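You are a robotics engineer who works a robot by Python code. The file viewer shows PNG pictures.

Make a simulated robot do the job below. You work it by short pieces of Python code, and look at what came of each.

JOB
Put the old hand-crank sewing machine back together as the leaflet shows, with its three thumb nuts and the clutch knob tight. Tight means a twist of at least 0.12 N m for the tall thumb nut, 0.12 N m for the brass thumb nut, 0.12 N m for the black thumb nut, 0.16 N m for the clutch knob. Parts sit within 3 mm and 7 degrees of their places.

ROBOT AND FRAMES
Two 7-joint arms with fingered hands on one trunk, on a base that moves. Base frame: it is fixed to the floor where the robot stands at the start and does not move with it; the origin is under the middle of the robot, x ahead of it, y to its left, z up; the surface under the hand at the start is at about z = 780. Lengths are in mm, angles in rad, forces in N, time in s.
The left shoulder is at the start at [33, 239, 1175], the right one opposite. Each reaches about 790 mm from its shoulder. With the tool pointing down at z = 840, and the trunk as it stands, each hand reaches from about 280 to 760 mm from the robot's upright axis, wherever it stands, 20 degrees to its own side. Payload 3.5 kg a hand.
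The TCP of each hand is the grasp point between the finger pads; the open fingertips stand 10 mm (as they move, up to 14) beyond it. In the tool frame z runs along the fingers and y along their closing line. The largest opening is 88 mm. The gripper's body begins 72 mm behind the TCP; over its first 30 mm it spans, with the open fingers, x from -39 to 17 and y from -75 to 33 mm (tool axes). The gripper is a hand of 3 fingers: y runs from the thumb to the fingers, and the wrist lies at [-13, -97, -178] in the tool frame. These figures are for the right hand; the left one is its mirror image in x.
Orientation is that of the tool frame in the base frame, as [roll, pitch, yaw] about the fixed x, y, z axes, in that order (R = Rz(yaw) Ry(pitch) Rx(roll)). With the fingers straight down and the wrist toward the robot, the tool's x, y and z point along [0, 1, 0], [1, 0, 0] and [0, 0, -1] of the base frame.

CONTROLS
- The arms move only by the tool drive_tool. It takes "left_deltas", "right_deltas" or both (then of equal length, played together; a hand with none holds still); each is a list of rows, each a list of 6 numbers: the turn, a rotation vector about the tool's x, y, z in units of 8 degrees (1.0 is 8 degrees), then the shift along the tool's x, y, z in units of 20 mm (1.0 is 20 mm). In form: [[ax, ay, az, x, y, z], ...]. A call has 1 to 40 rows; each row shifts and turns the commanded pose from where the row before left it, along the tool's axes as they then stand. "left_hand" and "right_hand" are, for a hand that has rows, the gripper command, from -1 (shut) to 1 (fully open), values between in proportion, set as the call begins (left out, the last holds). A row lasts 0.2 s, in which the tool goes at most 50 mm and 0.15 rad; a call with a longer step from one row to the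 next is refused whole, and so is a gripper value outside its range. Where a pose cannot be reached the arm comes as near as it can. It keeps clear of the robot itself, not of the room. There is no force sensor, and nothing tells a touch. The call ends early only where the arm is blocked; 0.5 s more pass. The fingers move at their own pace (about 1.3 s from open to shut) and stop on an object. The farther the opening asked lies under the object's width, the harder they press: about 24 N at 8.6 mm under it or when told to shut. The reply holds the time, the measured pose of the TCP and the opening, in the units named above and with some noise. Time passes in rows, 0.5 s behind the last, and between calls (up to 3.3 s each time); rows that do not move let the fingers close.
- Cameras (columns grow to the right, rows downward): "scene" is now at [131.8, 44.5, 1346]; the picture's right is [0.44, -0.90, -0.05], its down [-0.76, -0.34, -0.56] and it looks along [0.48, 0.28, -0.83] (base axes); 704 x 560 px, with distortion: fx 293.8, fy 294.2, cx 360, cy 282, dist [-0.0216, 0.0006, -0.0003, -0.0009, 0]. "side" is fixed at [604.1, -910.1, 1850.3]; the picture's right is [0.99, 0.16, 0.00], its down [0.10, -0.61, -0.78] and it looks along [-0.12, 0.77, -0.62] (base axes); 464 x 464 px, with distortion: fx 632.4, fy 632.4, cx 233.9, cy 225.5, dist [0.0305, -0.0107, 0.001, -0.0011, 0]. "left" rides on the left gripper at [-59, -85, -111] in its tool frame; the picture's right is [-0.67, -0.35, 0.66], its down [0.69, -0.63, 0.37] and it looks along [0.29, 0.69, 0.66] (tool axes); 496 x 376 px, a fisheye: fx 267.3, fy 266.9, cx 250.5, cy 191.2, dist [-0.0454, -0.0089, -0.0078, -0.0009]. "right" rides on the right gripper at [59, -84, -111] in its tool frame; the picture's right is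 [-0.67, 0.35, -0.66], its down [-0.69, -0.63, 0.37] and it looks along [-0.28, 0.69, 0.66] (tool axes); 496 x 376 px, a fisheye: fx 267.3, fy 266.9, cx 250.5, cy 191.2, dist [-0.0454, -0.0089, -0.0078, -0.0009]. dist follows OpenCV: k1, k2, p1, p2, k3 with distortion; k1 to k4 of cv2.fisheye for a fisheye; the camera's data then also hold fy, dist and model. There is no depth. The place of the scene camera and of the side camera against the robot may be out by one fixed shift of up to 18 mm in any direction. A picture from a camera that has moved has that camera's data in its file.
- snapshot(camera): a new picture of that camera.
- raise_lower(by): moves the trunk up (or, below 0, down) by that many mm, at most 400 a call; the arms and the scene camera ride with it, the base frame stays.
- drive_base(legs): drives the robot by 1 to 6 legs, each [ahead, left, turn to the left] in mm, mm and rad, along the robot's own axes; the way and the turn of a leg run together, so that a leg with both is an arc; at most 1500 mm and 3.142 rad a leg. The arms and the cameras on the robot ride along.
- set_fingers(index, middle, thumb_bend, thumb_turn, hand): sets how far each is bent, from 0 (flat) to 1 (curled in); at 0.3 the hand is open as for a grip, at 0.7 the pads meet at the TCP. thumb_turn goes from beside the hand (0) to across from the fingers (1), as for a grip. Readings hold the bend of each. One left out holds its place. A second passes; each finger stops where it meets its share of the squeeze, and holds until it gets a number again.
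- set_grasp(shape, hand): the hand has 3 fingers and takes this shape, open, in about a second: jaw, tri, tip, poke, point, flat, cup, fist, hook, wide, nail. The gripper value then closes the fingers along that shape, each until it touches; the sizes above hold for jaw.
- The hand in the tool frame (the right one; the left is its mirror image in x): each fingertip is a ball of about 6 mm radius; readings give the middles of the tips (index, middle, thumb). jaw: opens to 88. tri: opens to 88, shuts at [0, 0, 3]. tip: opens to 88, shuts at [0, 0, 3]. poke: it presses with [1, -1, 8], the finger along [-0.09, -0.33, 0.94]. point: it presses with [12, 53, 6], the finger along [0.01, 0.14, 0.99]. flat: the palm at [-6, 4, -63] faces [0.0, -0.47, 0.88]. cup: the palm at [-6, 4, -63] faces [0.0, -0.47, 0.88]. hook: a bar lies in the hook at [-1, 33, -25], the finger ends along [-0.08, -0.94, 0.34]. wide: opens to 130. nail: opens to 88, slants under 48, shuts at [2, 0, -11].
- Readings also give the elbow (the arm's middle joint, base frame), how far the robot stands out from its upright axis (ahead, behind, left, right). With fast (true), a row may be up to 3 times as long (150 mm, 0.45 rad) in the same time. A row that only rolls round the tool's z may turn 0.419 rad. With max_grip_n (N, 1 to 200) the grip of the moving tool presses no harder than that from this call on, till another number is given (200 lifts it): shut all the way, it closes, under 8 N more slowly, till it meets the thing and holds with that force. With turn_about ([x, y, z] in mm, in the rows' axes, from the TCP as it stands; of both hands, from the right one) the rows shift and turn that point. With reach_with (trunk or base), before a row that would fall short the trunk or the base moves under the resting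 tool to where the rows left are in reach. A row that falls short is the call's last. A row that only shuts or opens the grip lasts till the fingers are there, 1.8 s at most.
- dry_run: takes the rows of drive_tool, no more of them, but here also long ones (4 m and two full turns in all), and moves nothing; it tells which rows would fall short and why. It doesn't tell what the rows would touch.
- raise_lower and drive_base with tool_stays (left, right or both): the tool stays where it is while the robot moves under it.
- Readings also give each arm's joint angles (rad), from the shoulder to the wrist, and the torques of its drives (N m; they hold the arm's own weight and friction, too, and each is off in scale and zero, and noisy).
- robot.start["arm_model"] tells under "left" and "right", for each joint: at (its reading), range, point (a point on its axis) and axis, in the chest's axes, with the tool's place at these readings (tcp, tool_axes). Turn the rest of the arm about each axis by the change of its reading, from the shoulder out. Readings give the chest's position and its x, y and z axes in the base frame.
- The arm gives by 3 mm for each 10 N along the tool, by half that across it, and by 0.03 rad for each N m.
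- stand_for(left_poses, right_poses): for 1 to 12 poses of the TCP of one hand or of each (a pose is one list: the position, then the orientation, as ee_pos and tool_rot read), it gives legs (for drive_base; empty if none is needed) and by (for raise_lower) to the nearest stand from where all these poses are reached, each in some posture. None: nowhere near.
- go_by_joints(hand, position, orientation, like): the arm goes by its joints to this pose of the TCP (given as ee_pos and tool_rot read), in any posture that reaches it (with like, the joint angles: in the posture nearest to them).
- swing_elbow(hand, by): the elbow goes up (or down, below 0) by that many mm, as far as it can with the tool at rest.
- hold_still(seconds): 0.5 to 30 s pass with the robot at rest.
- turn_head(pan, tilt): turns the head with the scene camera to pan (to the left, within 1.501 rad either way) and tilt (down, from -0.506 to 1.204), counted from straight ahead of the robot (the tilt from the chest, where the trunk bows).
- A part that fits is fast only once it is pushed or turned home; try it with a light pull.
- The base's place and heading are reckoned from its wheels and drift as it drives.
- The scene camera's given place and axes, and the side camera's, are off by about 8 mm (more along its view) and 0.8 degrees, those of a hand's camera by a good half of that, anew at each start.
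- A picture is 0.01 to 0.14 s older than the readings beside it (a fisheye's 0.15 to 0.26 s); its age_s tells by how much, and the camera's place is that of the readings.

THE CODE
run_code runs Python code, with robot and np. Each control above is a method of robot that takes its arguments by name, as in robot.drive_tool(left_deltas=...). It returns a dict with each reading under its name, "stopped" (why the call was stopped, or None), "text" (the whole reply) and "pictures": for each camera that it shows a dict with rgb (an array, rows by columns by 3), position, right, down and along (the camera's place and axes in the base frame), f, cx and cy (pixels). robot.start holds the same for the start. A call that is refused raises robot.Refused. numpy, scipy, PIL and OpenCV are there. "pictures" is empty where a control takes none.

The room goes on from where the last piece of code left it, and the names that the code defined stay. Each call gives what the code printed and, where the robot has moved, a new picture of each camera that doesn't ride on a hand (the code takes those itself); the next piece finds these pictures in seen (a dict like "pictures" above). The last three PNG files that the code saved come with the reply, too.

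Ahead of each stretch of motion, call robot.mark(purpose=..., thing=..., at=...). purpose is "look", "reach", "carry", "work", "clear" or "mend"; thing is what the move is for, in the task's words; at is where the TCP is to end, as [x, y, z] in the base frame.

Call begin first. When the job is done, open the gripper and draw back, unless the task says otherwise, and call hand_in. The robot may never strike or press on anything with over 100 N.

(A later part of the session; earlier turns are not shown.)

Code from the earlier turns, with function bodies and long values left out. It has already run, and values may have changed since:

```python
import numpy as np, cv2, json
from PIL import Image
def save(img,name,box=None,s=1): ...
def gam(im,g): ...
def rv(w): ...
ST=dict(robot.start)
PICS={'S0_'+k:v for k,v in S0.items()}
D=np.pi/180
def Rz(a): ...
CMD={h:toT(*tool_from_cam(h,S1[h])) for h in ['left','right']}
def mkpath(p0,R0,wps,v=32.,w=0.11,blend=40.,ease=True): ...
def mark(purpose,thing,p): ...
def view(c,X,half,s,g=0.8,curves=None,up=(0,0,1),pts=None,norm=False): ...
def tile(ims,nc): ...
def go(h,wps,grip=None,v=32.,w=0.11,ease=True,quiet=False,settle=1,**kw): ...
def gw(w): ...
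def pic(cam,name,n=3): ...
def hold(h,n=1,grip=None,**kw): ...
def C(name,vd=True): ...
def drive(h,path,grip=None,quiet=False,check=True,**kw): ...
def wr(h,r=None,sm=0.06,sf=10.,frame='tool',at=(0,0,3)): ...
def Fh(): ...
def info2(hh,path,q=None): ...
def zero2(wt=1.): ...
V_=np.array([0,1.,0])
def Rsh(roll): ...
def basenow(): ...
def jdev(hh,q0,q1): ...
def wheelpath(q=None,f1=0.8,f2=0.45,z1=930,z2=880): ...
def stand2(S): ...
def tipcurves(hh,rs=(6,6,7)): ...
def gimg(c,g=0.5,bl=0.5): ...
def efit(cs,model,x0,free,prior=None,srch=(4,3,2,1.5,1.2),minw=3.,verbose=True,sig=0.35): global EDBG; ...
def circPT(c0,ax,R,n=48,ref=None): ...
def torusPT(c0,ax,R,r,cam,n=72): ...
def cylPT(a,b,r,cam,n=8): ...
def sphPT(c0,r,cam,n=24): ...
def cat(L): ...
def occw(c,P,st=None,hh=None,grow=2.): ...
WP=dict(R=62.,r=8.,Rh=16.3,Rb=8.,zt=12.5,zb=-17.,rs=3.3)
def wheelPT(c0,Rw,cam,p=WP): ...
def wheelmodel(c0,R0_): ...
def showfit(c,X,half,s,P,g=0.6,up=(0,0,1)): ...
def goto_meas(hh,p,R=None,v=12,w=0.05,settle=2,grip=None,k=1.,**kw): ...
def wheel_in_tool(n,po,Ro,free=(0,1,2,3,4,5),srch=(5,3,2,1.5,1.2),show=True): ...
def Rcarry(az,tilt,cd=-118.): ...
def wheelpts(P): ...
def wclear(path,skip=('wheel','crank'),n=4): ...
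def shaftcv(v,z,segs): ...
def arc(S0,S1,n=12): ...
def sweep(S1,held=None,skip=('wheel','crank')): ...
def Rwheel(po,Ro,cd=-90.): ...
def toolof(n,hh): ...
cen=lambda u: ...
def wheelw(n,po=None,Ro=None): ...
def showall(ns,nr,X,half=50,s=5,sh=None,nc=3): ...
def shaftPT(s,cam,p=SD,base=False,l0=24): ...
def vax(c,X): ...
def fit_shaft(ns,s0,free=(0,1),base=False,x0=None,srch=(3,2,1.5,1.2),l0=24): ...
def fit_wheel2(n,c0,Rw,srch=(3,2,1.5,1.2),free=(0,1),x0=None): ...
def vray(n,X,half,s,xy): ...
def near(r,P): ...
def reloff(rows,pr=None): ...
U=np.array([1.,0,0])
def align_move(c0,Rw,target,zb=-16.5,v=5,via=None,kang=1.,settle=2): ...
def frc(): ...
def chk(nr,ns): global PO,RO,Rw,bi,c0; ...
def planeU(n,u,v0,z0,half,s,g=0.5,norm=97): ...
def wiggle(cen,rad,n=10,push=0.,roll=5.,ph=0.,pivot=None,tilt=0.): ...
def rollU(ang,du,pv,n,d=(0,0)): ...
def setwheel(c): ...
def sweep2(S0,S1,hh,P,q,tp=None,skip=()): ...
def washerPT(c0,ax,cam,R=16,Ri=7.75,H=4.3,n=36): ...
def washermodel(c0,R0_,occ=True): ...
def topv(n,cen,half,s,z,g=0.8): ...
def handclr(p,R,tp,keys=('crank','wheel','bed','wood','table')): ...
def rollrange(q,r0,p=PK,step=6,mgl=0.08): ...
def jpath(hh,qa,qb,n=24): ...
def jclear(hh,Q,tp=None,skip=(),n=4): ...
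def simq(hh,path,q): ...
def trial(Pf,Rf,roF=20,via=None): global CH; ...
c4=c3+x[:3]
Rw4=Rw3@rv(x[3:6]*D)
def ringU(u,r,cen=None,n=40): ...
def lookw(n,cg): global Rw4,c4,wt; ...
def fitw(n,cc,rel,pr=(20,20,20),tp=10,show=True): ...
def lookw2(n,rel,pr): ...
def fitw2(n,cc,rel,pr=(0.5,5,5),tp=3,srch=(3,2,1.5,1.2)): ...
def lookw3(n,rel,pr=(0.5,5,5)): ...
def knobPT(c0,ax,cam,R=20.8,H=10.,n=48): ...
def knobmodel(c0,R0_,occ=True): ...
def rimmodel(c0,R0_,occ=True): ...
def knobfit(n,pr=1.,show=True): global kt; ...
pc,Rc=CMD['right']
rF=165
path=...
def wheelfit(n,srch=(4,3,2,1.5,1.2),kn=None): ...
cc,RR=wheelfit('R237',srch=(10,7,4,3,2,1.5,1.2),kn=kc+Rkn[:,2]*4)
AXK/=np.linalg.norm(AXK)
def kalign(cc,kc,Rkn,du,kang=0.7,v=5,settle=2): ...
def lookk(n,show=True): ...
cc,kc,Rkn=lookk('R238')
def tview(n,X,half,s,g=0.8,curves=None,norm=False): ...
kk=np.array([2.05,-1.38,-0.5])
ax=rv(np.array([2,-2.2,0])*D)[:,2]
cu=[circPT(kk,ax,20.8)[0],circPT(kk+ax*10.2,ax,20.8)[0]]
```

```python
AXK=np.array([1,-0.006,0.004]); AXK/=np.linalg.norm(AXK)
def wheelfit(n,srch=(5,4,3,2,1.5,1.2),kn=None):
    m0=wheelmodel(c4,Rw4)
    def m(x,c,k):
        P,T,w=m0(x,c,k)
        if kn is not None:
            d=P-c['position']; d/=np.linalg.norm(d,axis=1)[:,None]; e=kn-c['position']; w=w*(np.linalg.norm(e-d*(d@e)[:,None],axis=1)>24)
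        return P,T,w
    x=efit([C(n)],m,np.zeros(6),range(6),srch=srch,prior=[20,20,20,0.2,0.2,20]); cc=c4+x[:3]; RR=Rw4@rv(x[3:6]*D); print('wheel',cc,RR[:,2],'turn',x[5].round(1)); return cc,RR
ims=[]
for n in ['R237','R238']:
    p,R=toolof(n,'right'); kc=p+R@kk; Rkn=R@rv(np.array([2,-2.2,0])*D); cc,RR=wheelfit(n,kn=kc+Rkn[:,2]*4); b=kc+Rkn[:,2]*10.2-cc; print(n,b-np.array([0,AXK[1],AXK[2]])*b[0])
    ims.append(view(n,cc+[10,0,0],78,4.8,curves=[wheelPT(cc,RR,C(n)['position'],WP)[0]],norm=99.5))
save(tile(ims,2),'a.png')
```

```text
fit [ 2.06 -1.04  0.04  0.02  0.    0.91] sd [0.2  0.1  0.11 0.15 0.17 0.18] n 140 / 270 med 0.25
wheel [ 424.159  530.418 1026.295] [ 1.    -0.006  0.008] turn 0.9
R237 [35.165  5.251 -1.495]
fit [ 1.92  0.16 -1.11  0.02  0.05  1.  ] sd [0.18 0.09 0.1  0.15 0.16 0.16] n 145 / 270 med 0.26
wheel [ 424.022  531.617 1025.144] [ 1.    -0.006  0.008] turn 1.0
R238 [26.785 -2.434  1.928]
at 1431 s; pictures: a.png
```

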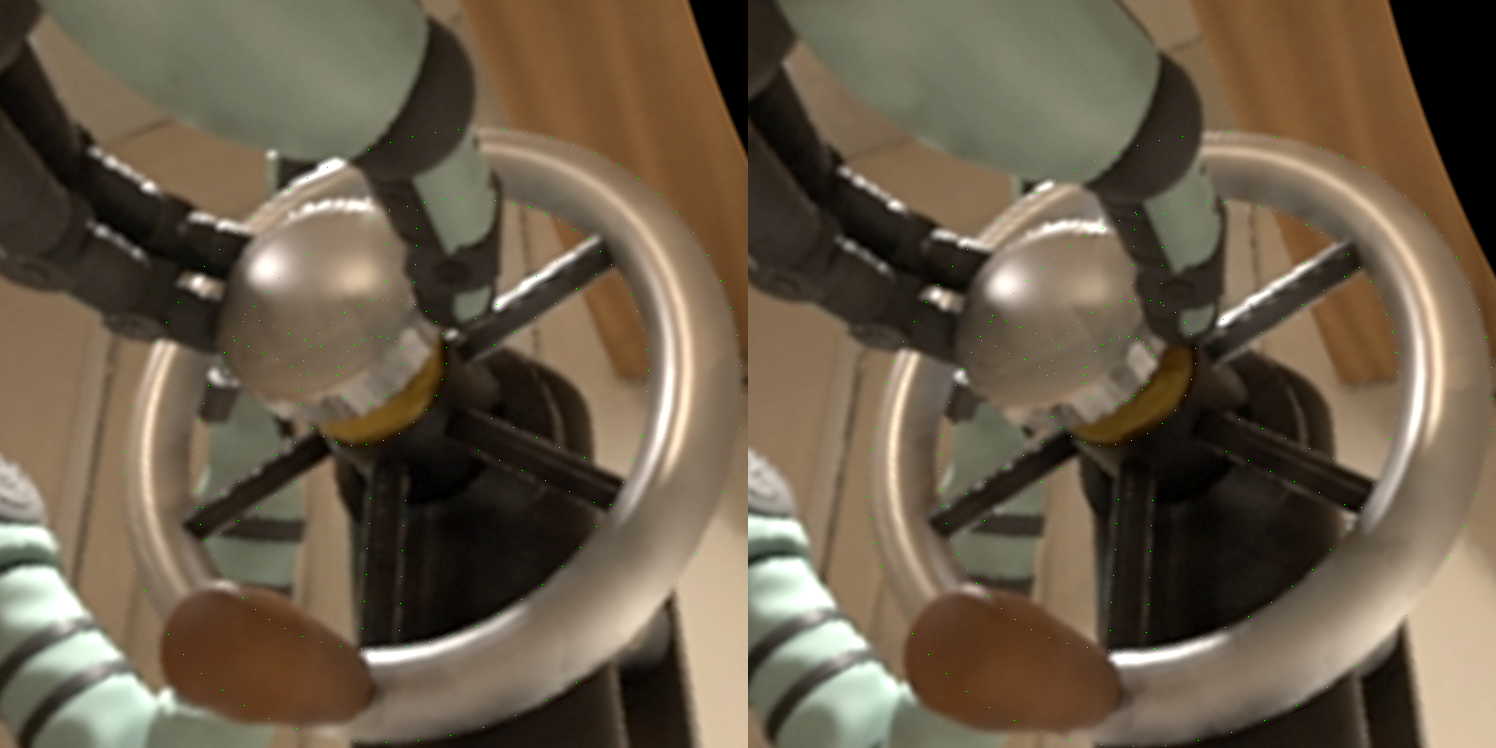

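```python
def lookk(n,show=True):
    pic('right',n,4); kc,Rkn=knobfit(n,pr=0.6,show=False); cc,RR=wheelfit(n,kn=kc+Rkn[:,2]*4); b=kc+Rkn[:,2]*10.2-cc; p,R=toolof(n,'right')
    print('knob inner face rel',b-np.array([0,AXK[1],AXK[2]])*b[0],'axis',Rkn[:,2],'tcp rel',p-cc,'F',wr('right',frame='table'))
    if show: save(tile([view(n,cc+[25,0,0],42,8),view(n,cc+[25,0,0],42,8,curves=[circPT(kc,Rkn[:,2],20.8)[0],circPT(kc+Rkn[:,2]*10.2,Rkn[:,2],20.8)[0],circPT(cc+AXK*11.9,AXK,15.85)[0]])],2),'a.png')
    return cc,kc,Rkn
kalign(cc,kc,Rkn,26.2,kang=0.6,v=2,settle=2)
cc,kc,Rkn=lookk('R239')
```

```text
move [-0.6  2.4 -1.6] turn [-0.  -1.2  1.4]
right t 1431.9 pos [ 459.611  529.31  1028.6  ] err [-0.918  1.117  0.312] rot err deg [-0.138 -0.162  0.122] w 34.0 q [1.051, 0.728, -0.634, 0.798, -1.478, 2.599, -0.84] elb [ 684.  346. 1054.] chest z 1163.0
fit [ 0.82 -0.47  0.06  0.81 -0.68 20.8 ] sd [0.3  0.54 0.59 0.97 0.92] n 29 / 48 med 0.19
knob in tool [ 2.322 -1.182 -0.446] tilt [ 0.8 -0.7]
fit [ 2.25  0.18 -0.96 -0.07  0.02  0.73] sd [0.18 0.09 0.1  0.15 0.16 0.17] n 143 / 270 med 0.29
wheel [ 424.345  531.634 1025.295] [ 1.    -0.005  0.008] turn 0.7
knob inner face rel [26.167 -1.446  0.021] axis [-1.    -0.013 -0.024] tcp rel [35.854 -2.014  2.901] F (array([-0.2, -0.5,  0.8]), array([0.01 , 0.003, 0.048]), 0.064)
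at 1432 s; pictures: scene, side, a.png
```

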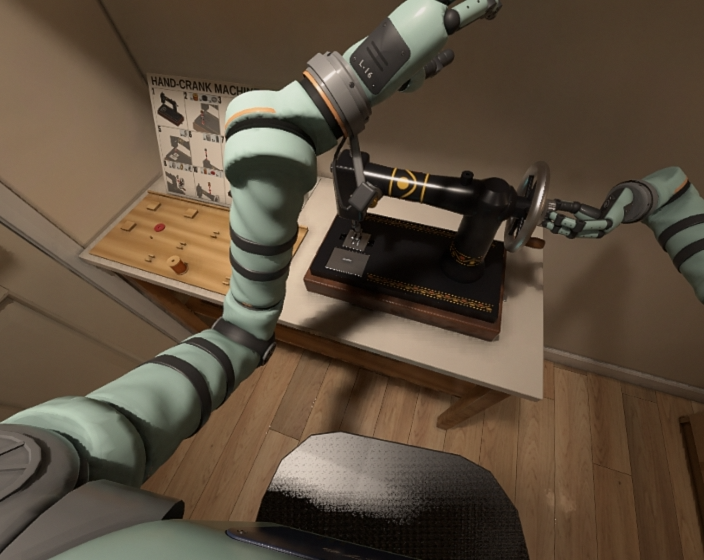

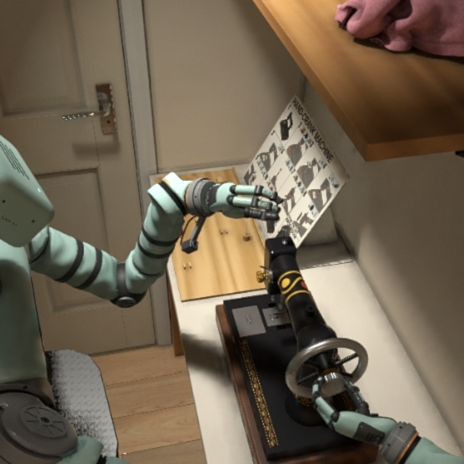

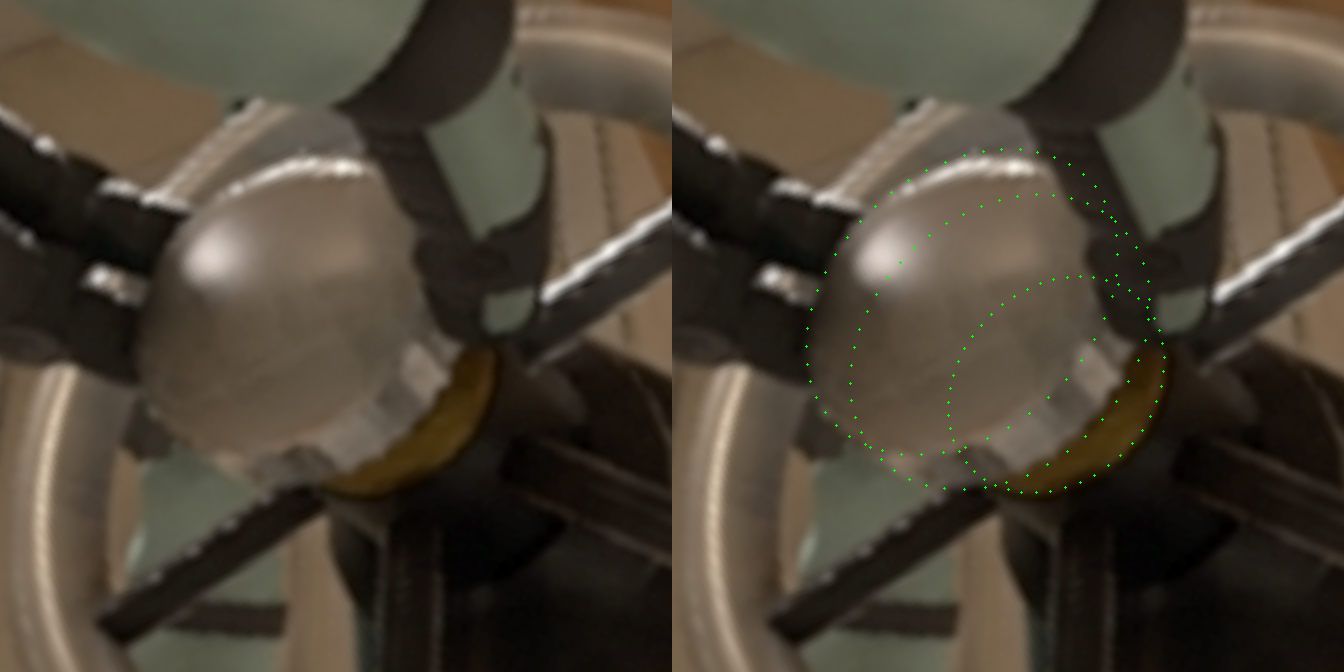

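```python
mark('work','clutch knob',CMD['right'][0]+[-10,1,0])
p,R=CMD['right']
go('right',[(p+[-0.8,1.1,0],R),(p+[-5,1.1,0],R)],v=1.8,ease=False,settle=2)
cc,kc,Rkn=lookk('R240')
```

```text
right t 1433.2 pos [ 456.812  530.677 1027.8  ] err [ 1.284  1.384 -0.488] rot err deg [-0.077 -0.183 -0.046] w 34.6 q [1.054, 0.721, -0.634, 0.791, -1.478, 2.592, -0.836] elb [ 681.  346. 1056.] chest z 1163.5
fit [ 0.03  1.26  0.07  2.26 -0.4  20.8 ] sd [0.31 0.49 0.58 0.74 0.77] n 29 / 48 med 0.26
knob in tool [ 1.531  0.542 -0.438] tilt [ 2.3 -0.4]
fit [ 2.44 -1.05 -1.14 -0.11 -0.01  0.17] sd [0.17 0.09 0.1  0.14 0.16 0.16] n 139 / 270 med 0.26
wheel [ 424.542  530.41  1025.11 ] [ 1.    -0.004  0.009] turn 0.2
knob inner face rel [24.01  -1.304  0.836] axis [-0.999  0.011 -0.034] tcp rel [33.699 -0.647  2.602] F (array([4.7, 0.2, 1.7]), array([0.002, 0.007, 0.015]), 0.064)
at 1433 s; pictures: scene, side, a.png
```

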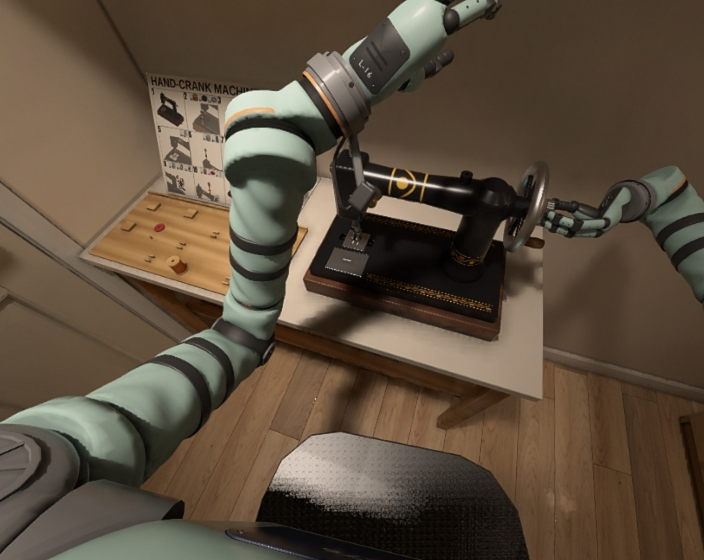

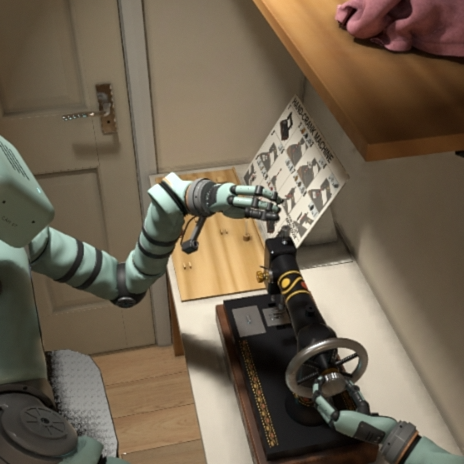

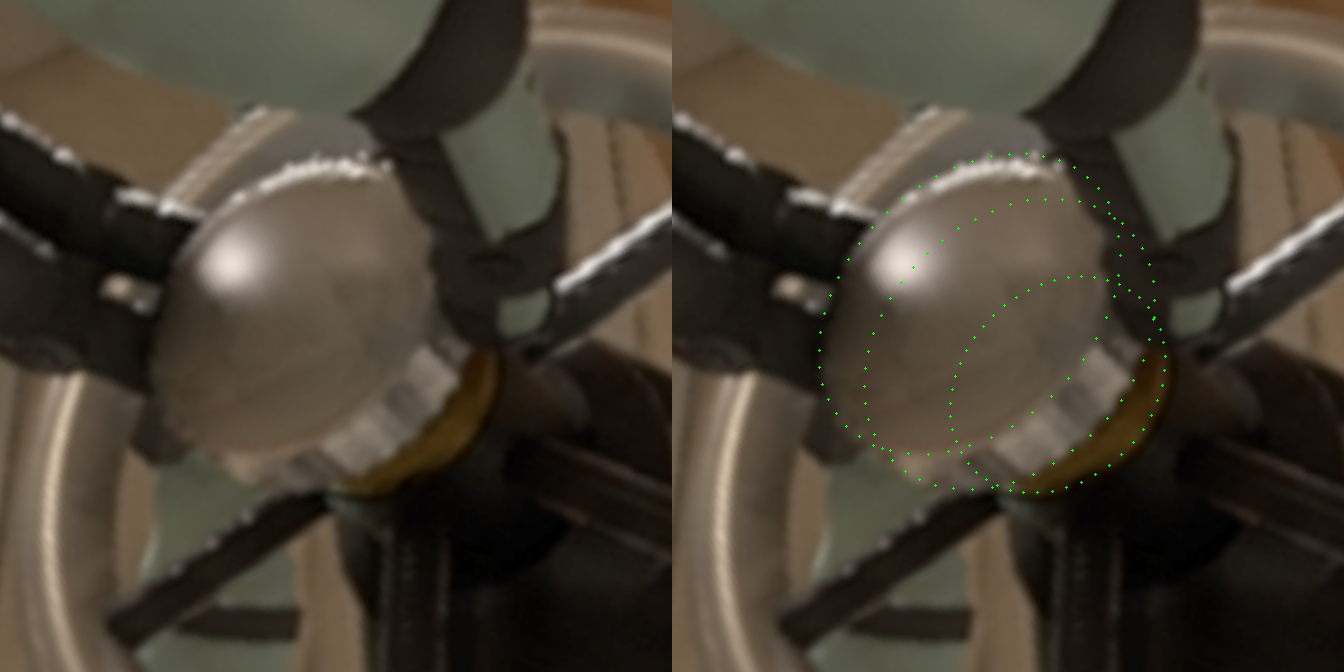

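```python
print(ST['right_fingertips'])
pic('scene','S82',6); pic('side','D11',6)
save(tile([view('S82',cc+[25,0,0],40,8,norm=99.7),view('D11',cc+[25,0,0],40,8,norm=99.7)],2),'a.png')
save(tile([tview(n,[1,0,3],34,8,curves=cu,norm=99.5) for n in ['R239','R240']],2),'b.png')
```

```text
[[7.1, 22.5, 3.4], [-6.9, 22.1, 3.4], [-0.8, -23.7, 1.6]]
at 1433 s; pictures: a.png, b.png
```

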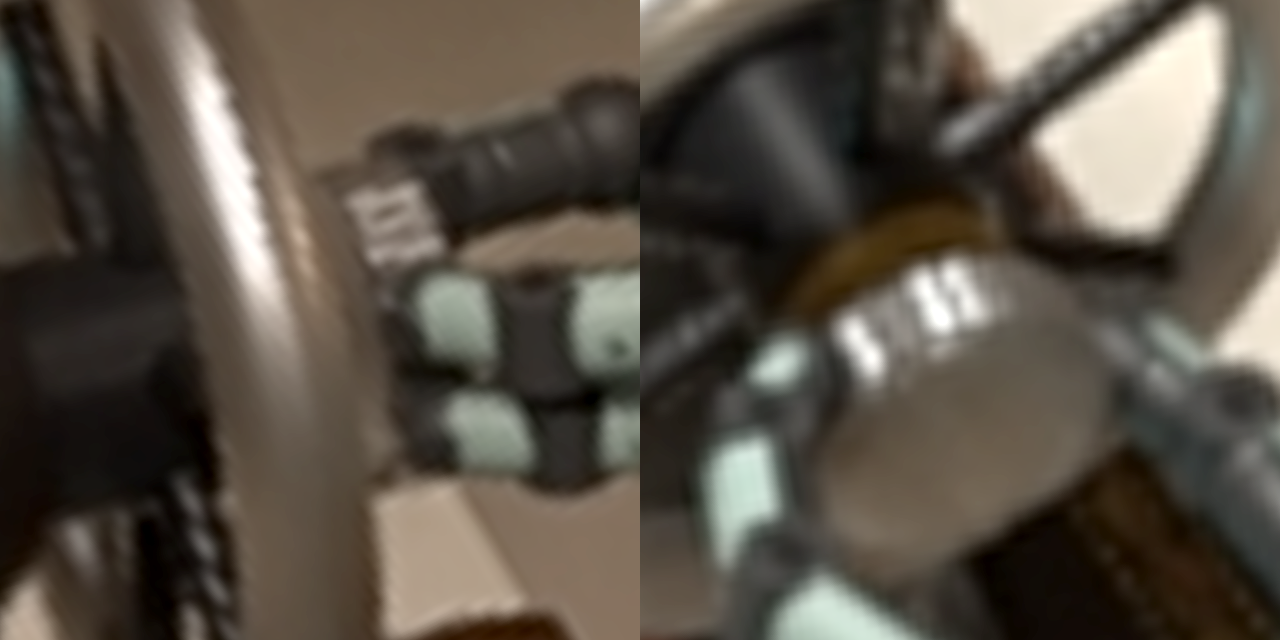

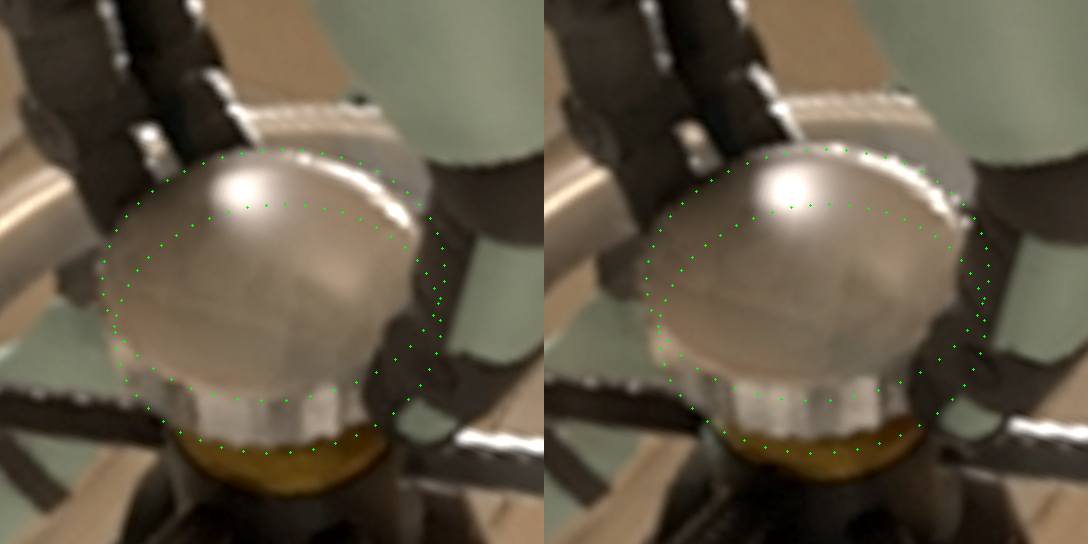

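```python
def kpivot():
    p,R=CMD['right']; return p+R@np.array([2.0,-1.2,9.])
def turnwig(ang,du,rad,n,cyc=1.,d=(0,0)):
    path=rollU(ang,du,kpivot(),n,d); out=[]
    for k,(p,R) in enumerate(path,1):
        e=min(1,k/2,(n-k)/2); a=2*np.pi*cyc*k/n; out.append((p+rad*e*np.array([0,np.cos(a),np.sin(a)]),R))
    return out
path=turnwig(-40,-0.5,1.0,10,cyc=1.25)
drive('right',path+[path[-1]]); print(ST['right_fingertips'])
cc,kc,Rkn=lookk('R241')
```

```text
right t 1435.6 pos [ 452.609  532.57  1027.1  ] err [-2.419  1.587 -0.855] rot err deg [-0.02   0.009  0.264] w 32.9 q [0.878, 0.599, -0.384, 0.836, -1.115, 2.274, 0.072] elb [ 670.  322. 1000.] chest z 1163.5
[[7.4, 22.0, 3.3], [-7.7, 20.8, 3.7], [-1.0, -24.8, 2.3]]
fit [ 0.53 -0.36  0.01 -0.14 -0.67 20.8 ] sd [0.33 0.58 0.59 1.23 1.  ] n 24 / 48 med 0.16
knob in tool [ 2.034 -1.074 -0.494] tilt [-0.1 -0.7]
fit [ 1.88 -0.06 -0.19 -0.04  0.05 -1.56] sd [0.19 0.1  0.11 0.16 0.17 0.17] n 117 / 270 med 0.32
wheel [ 423.98   531.394 1026.063] [ 1.    -0.005  0.008] turn -1.6
knob inner face rel [20.757  0.411  0.309] axis [-0.999 -0.034  0.005] tcp rel [30.403  1.67   2.387] F (array([-0.4,  2. ,  0.4]), array([-0.01 , -0.016, -0.028]), 0.064)
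at 1436 s; pictures: scene, side, a.png
```

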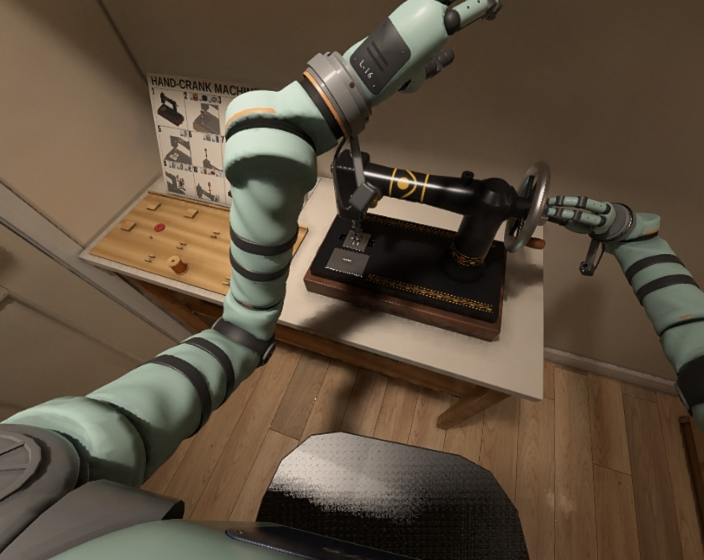

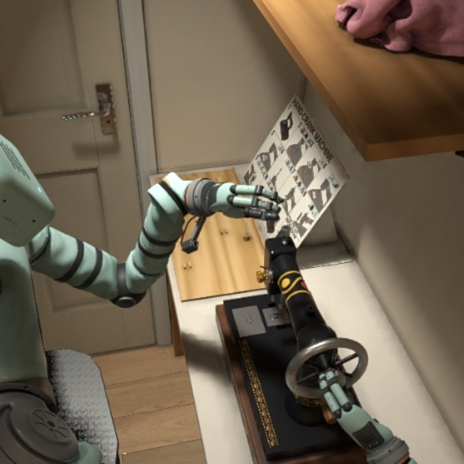

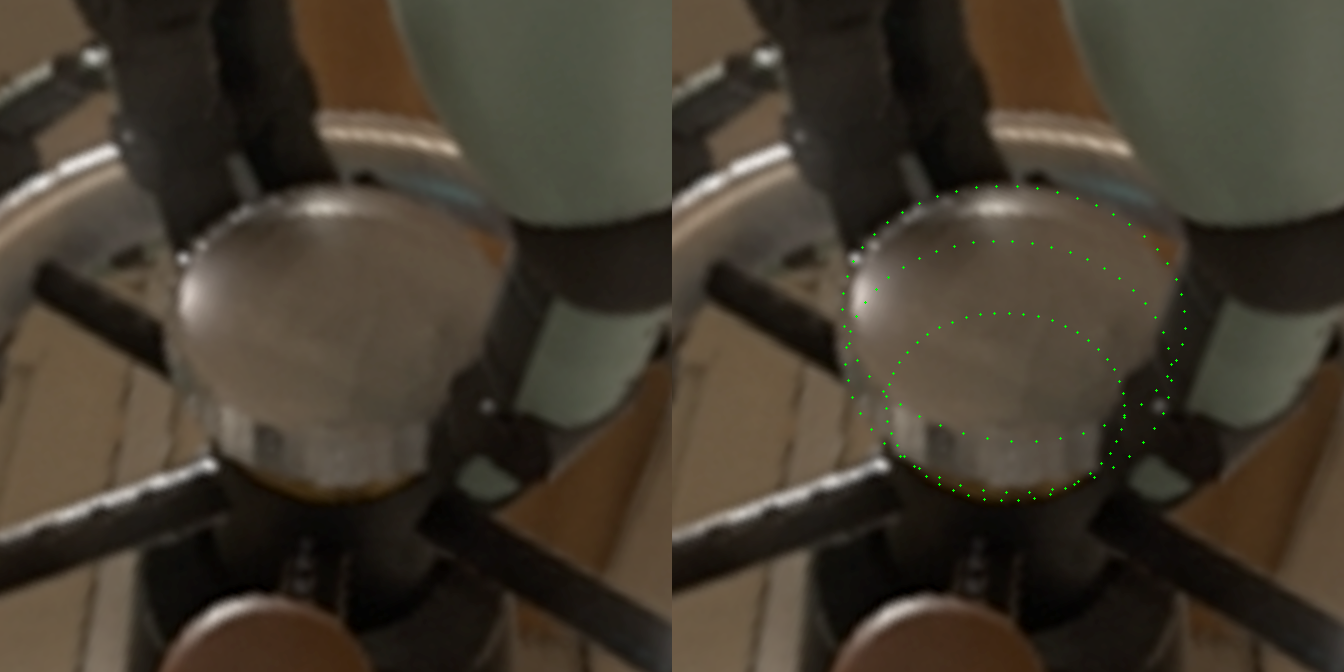

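```python
path=rollU(-30,-3.0,kpivot(),5,(0.6,0.1))
drive('right',path+[path[-1]]); print(ST['right_fingertips'],wr('right',frame='table'))
cc,kc,Rkn=lookk('R242')
```

```text
right t 1437.0 pos [ 452.293  532.582 1026.   ] err [ 0.265  0.096 -1.115] rot err deg [-0.117 -0.085  0.096] w 33.8 q [0.674, 0.572, -0.265, 1.091, -0.78, 1.744, 0.803] elb [687. 277. 962.] chest z 1163.8
[[6.8, 23.0, 2.7], [-7.7, 20.8, 3.7], [-0.9, -24.7, 2.0]] (array([4.2, 2.9, 1.2]), array([-0.032, -0.019, -0.058]), 0.059)
fit [-0.    1.59 -0.01  0.21 -1.99 20.8 ] sd [0.29 0.51 0.58 0.78 0.83] n 29 / 48 med 0.17
knob in tool [ 1.499  0.878 -0.52 ] tilt [ 0.2 -2. ]
fit [ 3.06 -0.25 -1.26 -0.01  0.08 -0.93] sd [0.18 0.09 0.11 0.15 0.14 0.13] n 131 / 270 med 0.18
wheel [ 425.155  531.207 1024.994] [ 1.    -0.006  0.007] turn -0.9
knob inner face rel [18.491  0.932  1.835] axis [-1.    -0.003  0.014] tcp rel [28.1    2.396  1.023] F (array([4.2, 2.9, 1.2]), array([-0.032, -0.019, -0.058]), 0.059)
at 1437 s; pictures: scene, side, a.png
```

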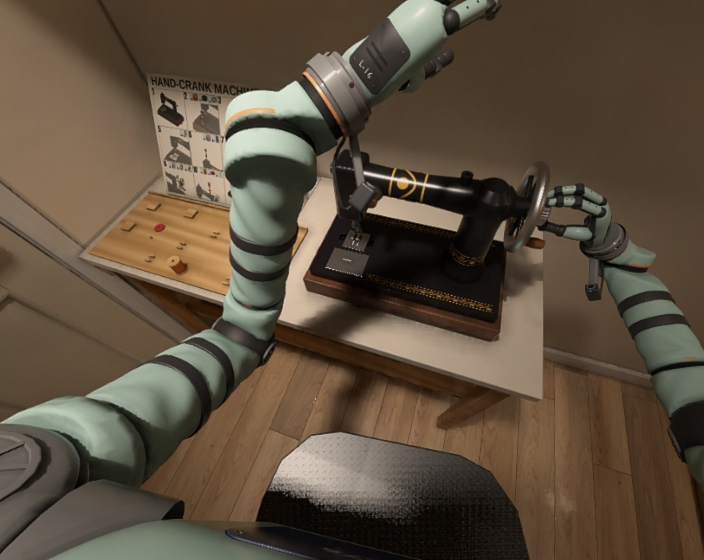

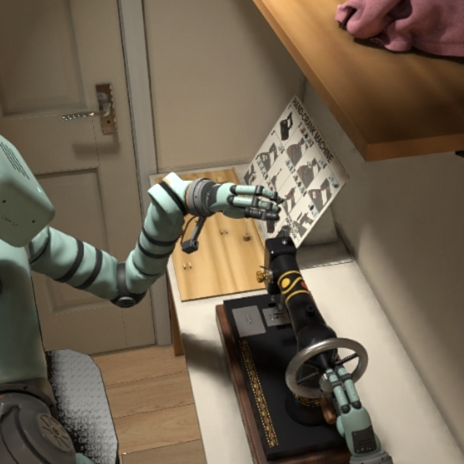

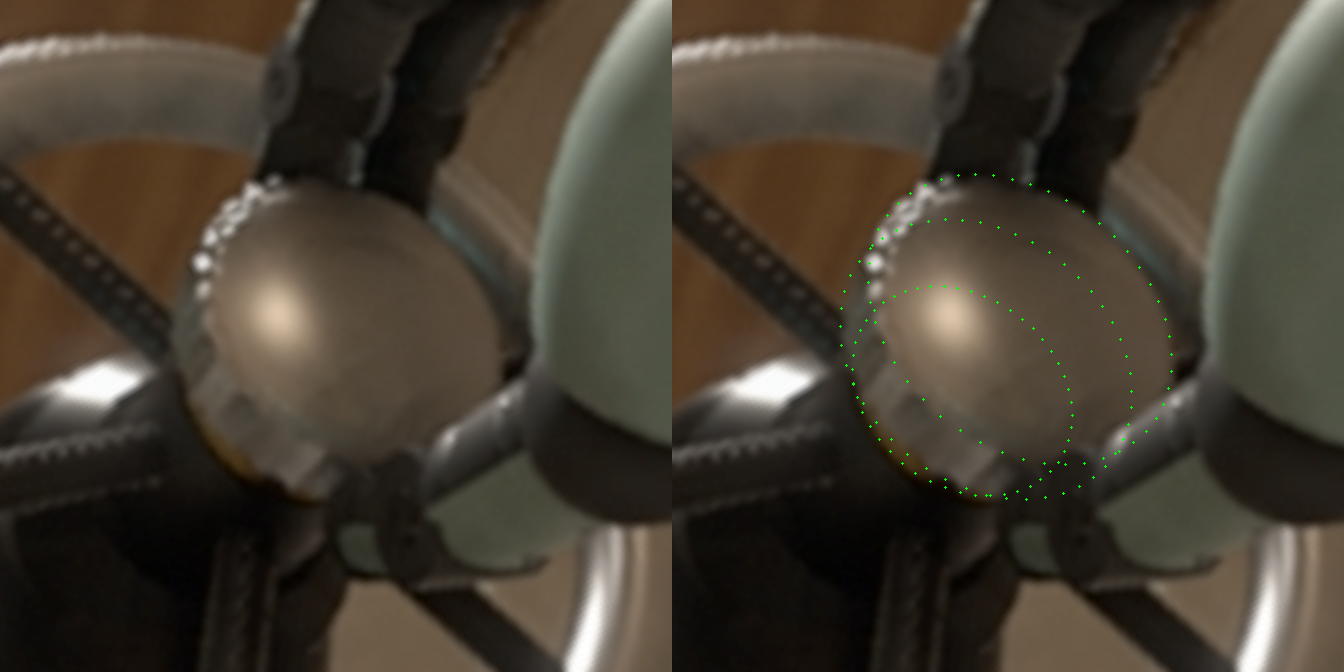

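```python
for ang in (-110,-130):
    path=rollU(ang,0.3,kpivot(),int(abs(ang)/6.8)+1,(0.4,0.3)); s=simq('right',path,None); print(ang,[np.round(q[4:],2) for q in s[-7:]]); info2('right',path)
path=rollU(-110,0.3,kpivot(),17,(0.4,0.3))
drive('right',path+[path[-1]]); print(ST['right_fingertips'],wr('right',frame='table'))
cc,kc,Rkn=lookk('R243')
```

```text
-110 [array([-0.21,  0.38,  2.27]), array([-0.14,  0.27,  2.41]), array([-0.06,  0.18,  2.53]), array([0.01, 0.11, 2.63]), array([0.08, 0.06, 2.72]), array([0.14, 0.03, 2.79]), array([0.19, 0.01, 2.84])]
right 17 ok True [ 0.62  1.27 -0.74  1.97  0.19  0.01  2.84] mg 0.16 (row 16, q7) maxdq 0.15 elb [ 833.  234. 1081.] wr [ 628.  429. 1032.]
-130 [array([0.02, 0.1 , 2.64]), array([0.1 , 0.04, 2.75]), array([0.19, 0.01, 2.85]), array([ 0.27, -0.  ,  2.93]), array([ 0.35, -0.  ,  2.97]), array([0.46, 0.01, 2.97]), array([0.54, 0.03, 2.97])]
right 20 ok True [ 1.09  1.45 -1.28  2.    0.54  0.03  2.97] mg 0.03 (row 17, q7) maxdq 0.15 elb [ 830.  261. 1169.] wr [ 628.  437. 1066.]
right t 1440.7 pos [ 452.376  531.376 1022.3  ] err [ 0.047  0.308 -1.413] rot err deg [0.031 0.132 0.119] w 34.3 q [0.607, 1.264, -0.738, 1.965, 0.215, 0.023, 2.808] elb [ 829.  229. 1080.] chest z 1163.6
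[[6.8, 23.0, 2.7], [-7.6, 22.4, 3.5], [-0.5, -24.5, 1.3]] (array([ 0.3, -0.4, -0.5]), array([-0.007,  0.008,  0.017]), 0.059)
fit [-0.5   2.86  0.01  3.11 -3.03 20.8 ] sd [0.31 0.51 0.58 0.95 0.87] n 21 / 48 med 0.17
knob in tool [ 1.006  2.147 -0.501] tilt [ 3.1 -3. ]
fit [ 1.86 -0.33 -2.69 -0.11  0.02 -2.44] sd [0.17 0.1  0.09 0.15 0.16 0.15] n 135 / 270 med 0.32
wheel [ 423.957  531.127 1023.56 ] [ 1.    -0.004  0.008] turn -2.4
knob inner face rel [18.077  1.357 -1.411] axis [-0.999 -0.04  -0.007] tcp rel [27.694 -0.665 -1.668] F (array([ 0.3, -0.4, -0.5]), array([-0.007,  0.008,  0.017]), 0.059)
at 1441 s; pictures: scene, side, a.png
```

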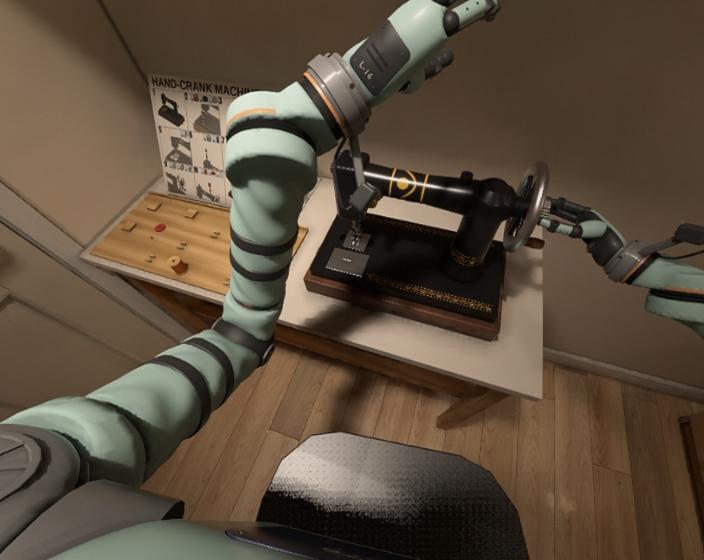

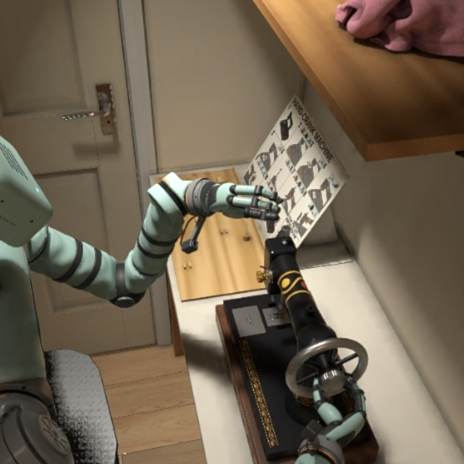

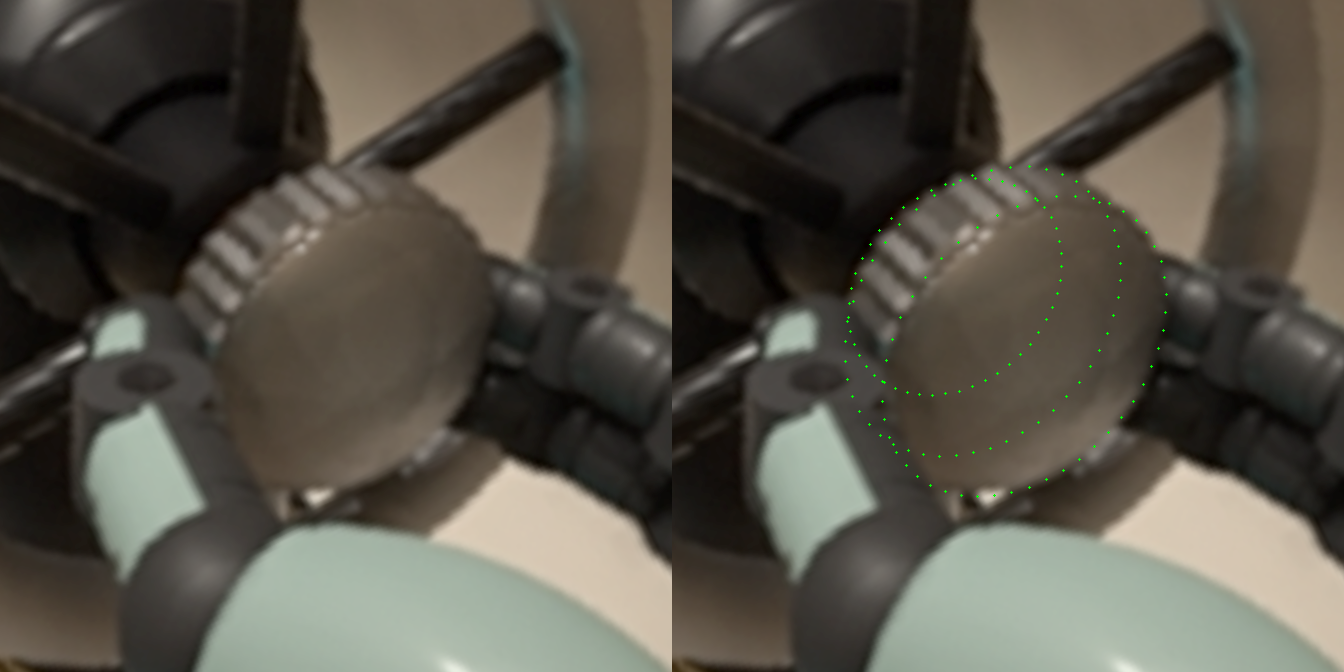

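```python
pic('side','D12',8)
print(PICS['D10']['position'],PICS['D12']['position'])
def crop(n,box,s): return np.array(Image.fromarray(PICS[n]['rgb'][box[1]:box[3],box[0]:box[2]]).resize(((box[2]-box[0])*s,(box[3]-box[1])*s),Image.BICUBIC))
box=(280,330,375,435)
save(tile([gam(crop(n,box,5),0.7) for n in ['D10','D11','D12']],3),'a.png')
```

```text
[1063.983  246.934 1850.3  ] [1064.136  246.77  1850.3  ]
at 1441 s; pictures: a.png
```

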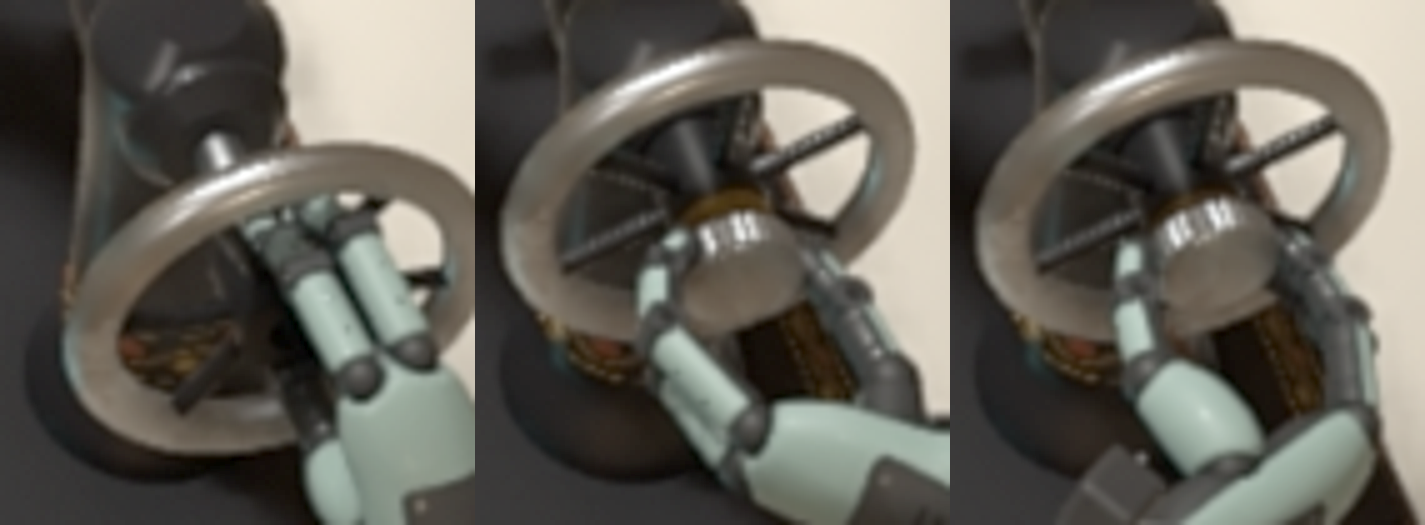

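```python
KAX=np.array([530.3,1026.0]); KU=453.0; RHI,RLO=165.,-12.
def curroll():
    y=CMD['right'][1][:,1]; r=np.arctan2(y[2],y[1])/D; return r+360 if r<-90 else r
def rollpath(r0,r1,p,w):
    n=int(np.ceil(abs(r1-r0)*D/w)); wt_=np.ones(n+1); wt_[0]=wt_[-1]=0.5; cum=np.cumsum(wt_)/wt_.sum(); return [(np.array(p,float),Rsh(r0+(r1-r0)*c)) for c in cum]
def kstroke(N=7,hi=None,lo_=None,w=0.22,wb=0.26,du=-0.55,split=1):
    global KU
    hi=RHI if hi is None else hi; lo_=RLO if lo_ is None else lo_
    r0=curroll(); P=np.r_[KU,KAX]; p,R=CMD['right']
    drive('right',[(p,R),(p,R),(P,Rsh(r0))]+rollpath(r0,hi,P,wb),grip=gw(48),max_grip_n=200,quiet=True)
    f0=wr('right',frame='table'); q0=ST['right_joint angles']
    hold('right',2,grip=-1,max_grip_n=N,quiet=True); A=ST['right_fingertips']; fa=wr('right',frame='table'); w0=ST['right_width']
    print('t',ST['clock'],'q',q0,'open',f0[0],f0[1][2],'| grip',w0,A,fa[0],fa[1][2])
    rs=np.linspace(hi,lo_,split+1)
    for a,b in zip(rs[:-1],rs[1:]):
        path=rollpath(a,b,P,w); drive('right',path,quiet=True); fb=wr('right',frame='table')
        print('   roll',round(b),ST['right_width'],ST['right_fingertips'],fb[0],fb[1],'q',ST['right_joint angles'])
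    KU+=du
P=np.r_[KU,KAX]; path=rollpath(curroll(),RHI,P,0.26); q=info2('right',path); info2('right',rollpath(RHI,RLO,P,0.22),q)
kstroke()
cc,kc,Rkn=lookk('R244')
```

```text
right 14 ok True [ 1.03  0.68 -0.56  0.79 -1.49  2.55 -0.8 ] mg 0.28 (row 0, q7) maxdq 0.35 elb [ 679.  346. 1043.] wr [ 631.  627. 1013.]
right 16 ok True [ 0.63  1.27 -0.75  1.95 -0.01  0.05  2.97] mg 0.03 (row 14, q7) maxdq 0.31 elb [ 834.  235. 1082.] wr [ 631.  433. 1034.]
t 1446.6 q [1.035, 0.709, -0.625, 0.796, -1.424, 2.534, -0.81] open [-2.   0.1  1.8] 0.002 | grip 34.3 [[7.6, 23.2, 3.8], [-8.0, 22.9, 2.7], [0.5, -25.2, 3.0]] [-2.2 -0.6  2.1] 0.014
   roll -12 34.4 [[6.9, 22.8, 2.9], [-8.0, 22.9, 2.7], [-1.1, -24.3, 2.4]] [-4.1  4.3 -2.6] [-0.023  0.007  0.104] q [0.623, 1.278, -0.749, 1.96, 0.288, 0.058, 2.67]
fit [  1.43  -2.81   0.05 -12.98   9.21  20.8 ] sd [0.33 0.54 0.59 1.33 1.21] n 26 / 48 med 0.38
knob in tool [ 2.929 -3.524 -0.454] tilt [-13.    9.2]
fit [ 2.55 -0.16 -1.99 -0.1  -0.01 -0.35] sd [0.17 0.1  0.1  0.15 0.15 0.15] n 137 / 270 med 0.31
wheel [ 424.651  531.3   1024.265] [ 1.    -0.004  0.008] turn -0.3
knob inner face rel [17.871 -0.963  5.883] axis [-0.961  0.253  0.112] tcp rel [27.209 -0.808  1.216] F (array([-4.1,  4.3, -2.6]), array([-0.023,  0.007,  0.104]), 0.059)
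at 1450 s; pictures: scene, side, a.png
```

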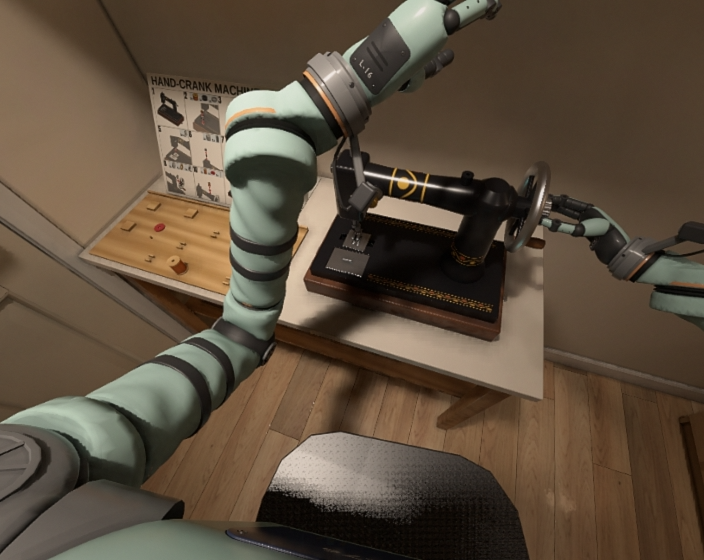

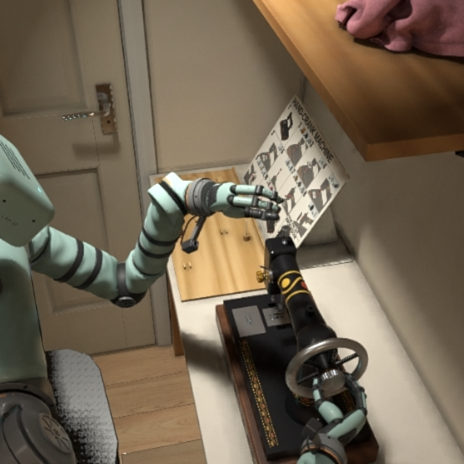

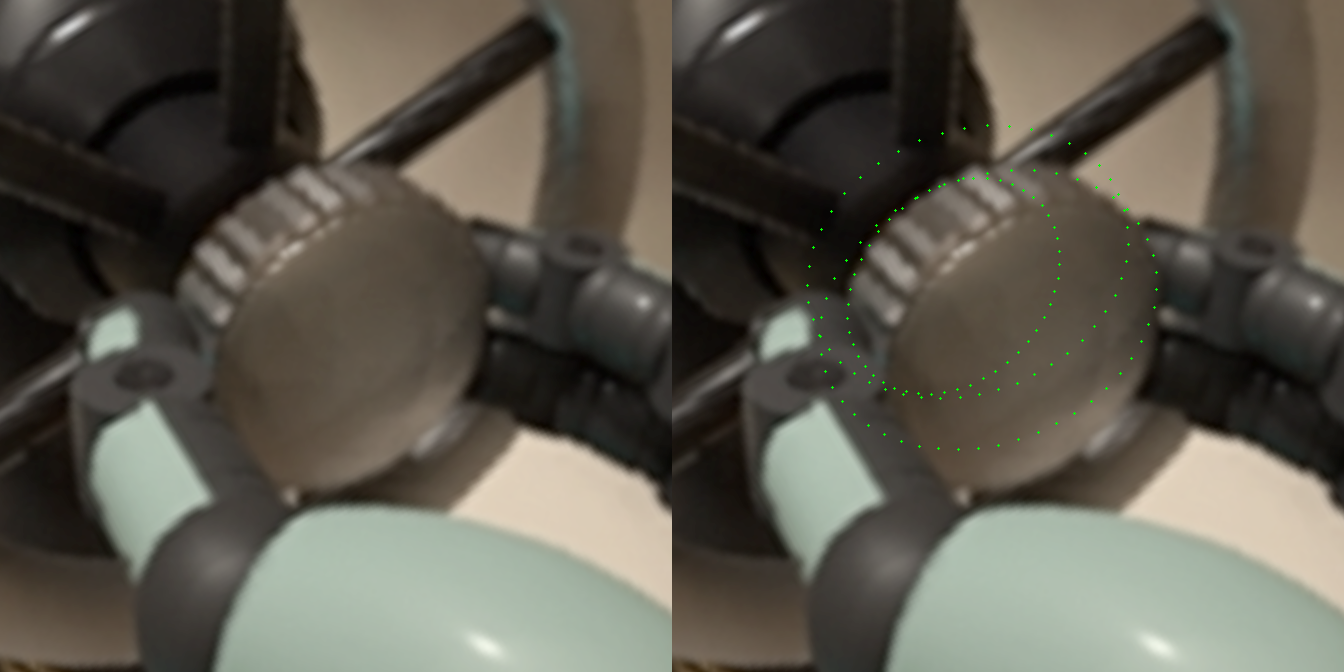

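```python
def kpos(n,u0,verbose=False):
    p,R=toolof(n,'right'); m0=wheelmodel(c4,Rw4); c=C(n); kn=c4+AXK*(u0+5)+[2,0,-1.5]
    def m(x,c,k):
        P,T,w=m0(x,c,k); d=P-c['position']; d/=np.linalg.norm(d,axis=1)[:,None]; e=kn-c['position']; return P,T,w*(np.linalg.norm(e-d*(d@e)[:,None],axis=1)>25)
    x=efit([c],m,np.zeros(6),range(6),srch=(5,4,3,2,1.5,1.2),prior=[20,20,20,0.2,0.2,20],verbose=False); cc=c4+x[:3]; turn=x[5]
    k0=cc+AXK*(u0+5.1)+[0,0,0.2]; R0_=np.c_[V_,[0,0,1.],U]
    x=efit([c],knobmodel(k0,R0_),np.r_[0,0,0,0,0,20.8,10.2],[0,1,2],prior=[0.15,0.15,5,1,1,1,1],verbose=verbose,srch=(3,2,1.5,1.2)); kc=k0+R0_@x[:3]
    print(n,'knob inner face at %.2f'%(kc-cc-5.1)[0],'in tool',(kc-p)@R,'wheel turn %.1f'%turn)
    return view(n,cc+[25,0,0],36,8,curves=[knobPT(kc,U,c['position'],20.8,10.2)[0]])
save(tile([kpos('R243',20.5,True),kpos('R244',20,True)],2),'a.png')
```

```text
fit [ 0.04 -0.   -0.53  0.    0.   20.8  10.2 ] sd [0.13 0.13 0.21] n 28 / 42 med 0.24
R243 knob inner face at 19.97 in tool [ 1.951 -0.003  2.674] wheel turn -2.4
fit [ 0.   -0.03 -0.75  0.    0.   20.8  10.2 ] sd [0.13 0.12 0.21] n 24 / 42 med 0.09
R244 knob inner face at 19.25 in tool [-0.79   0.834  2.852] wheel turn -0.4
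at 1450 s; pictures: a.png
```

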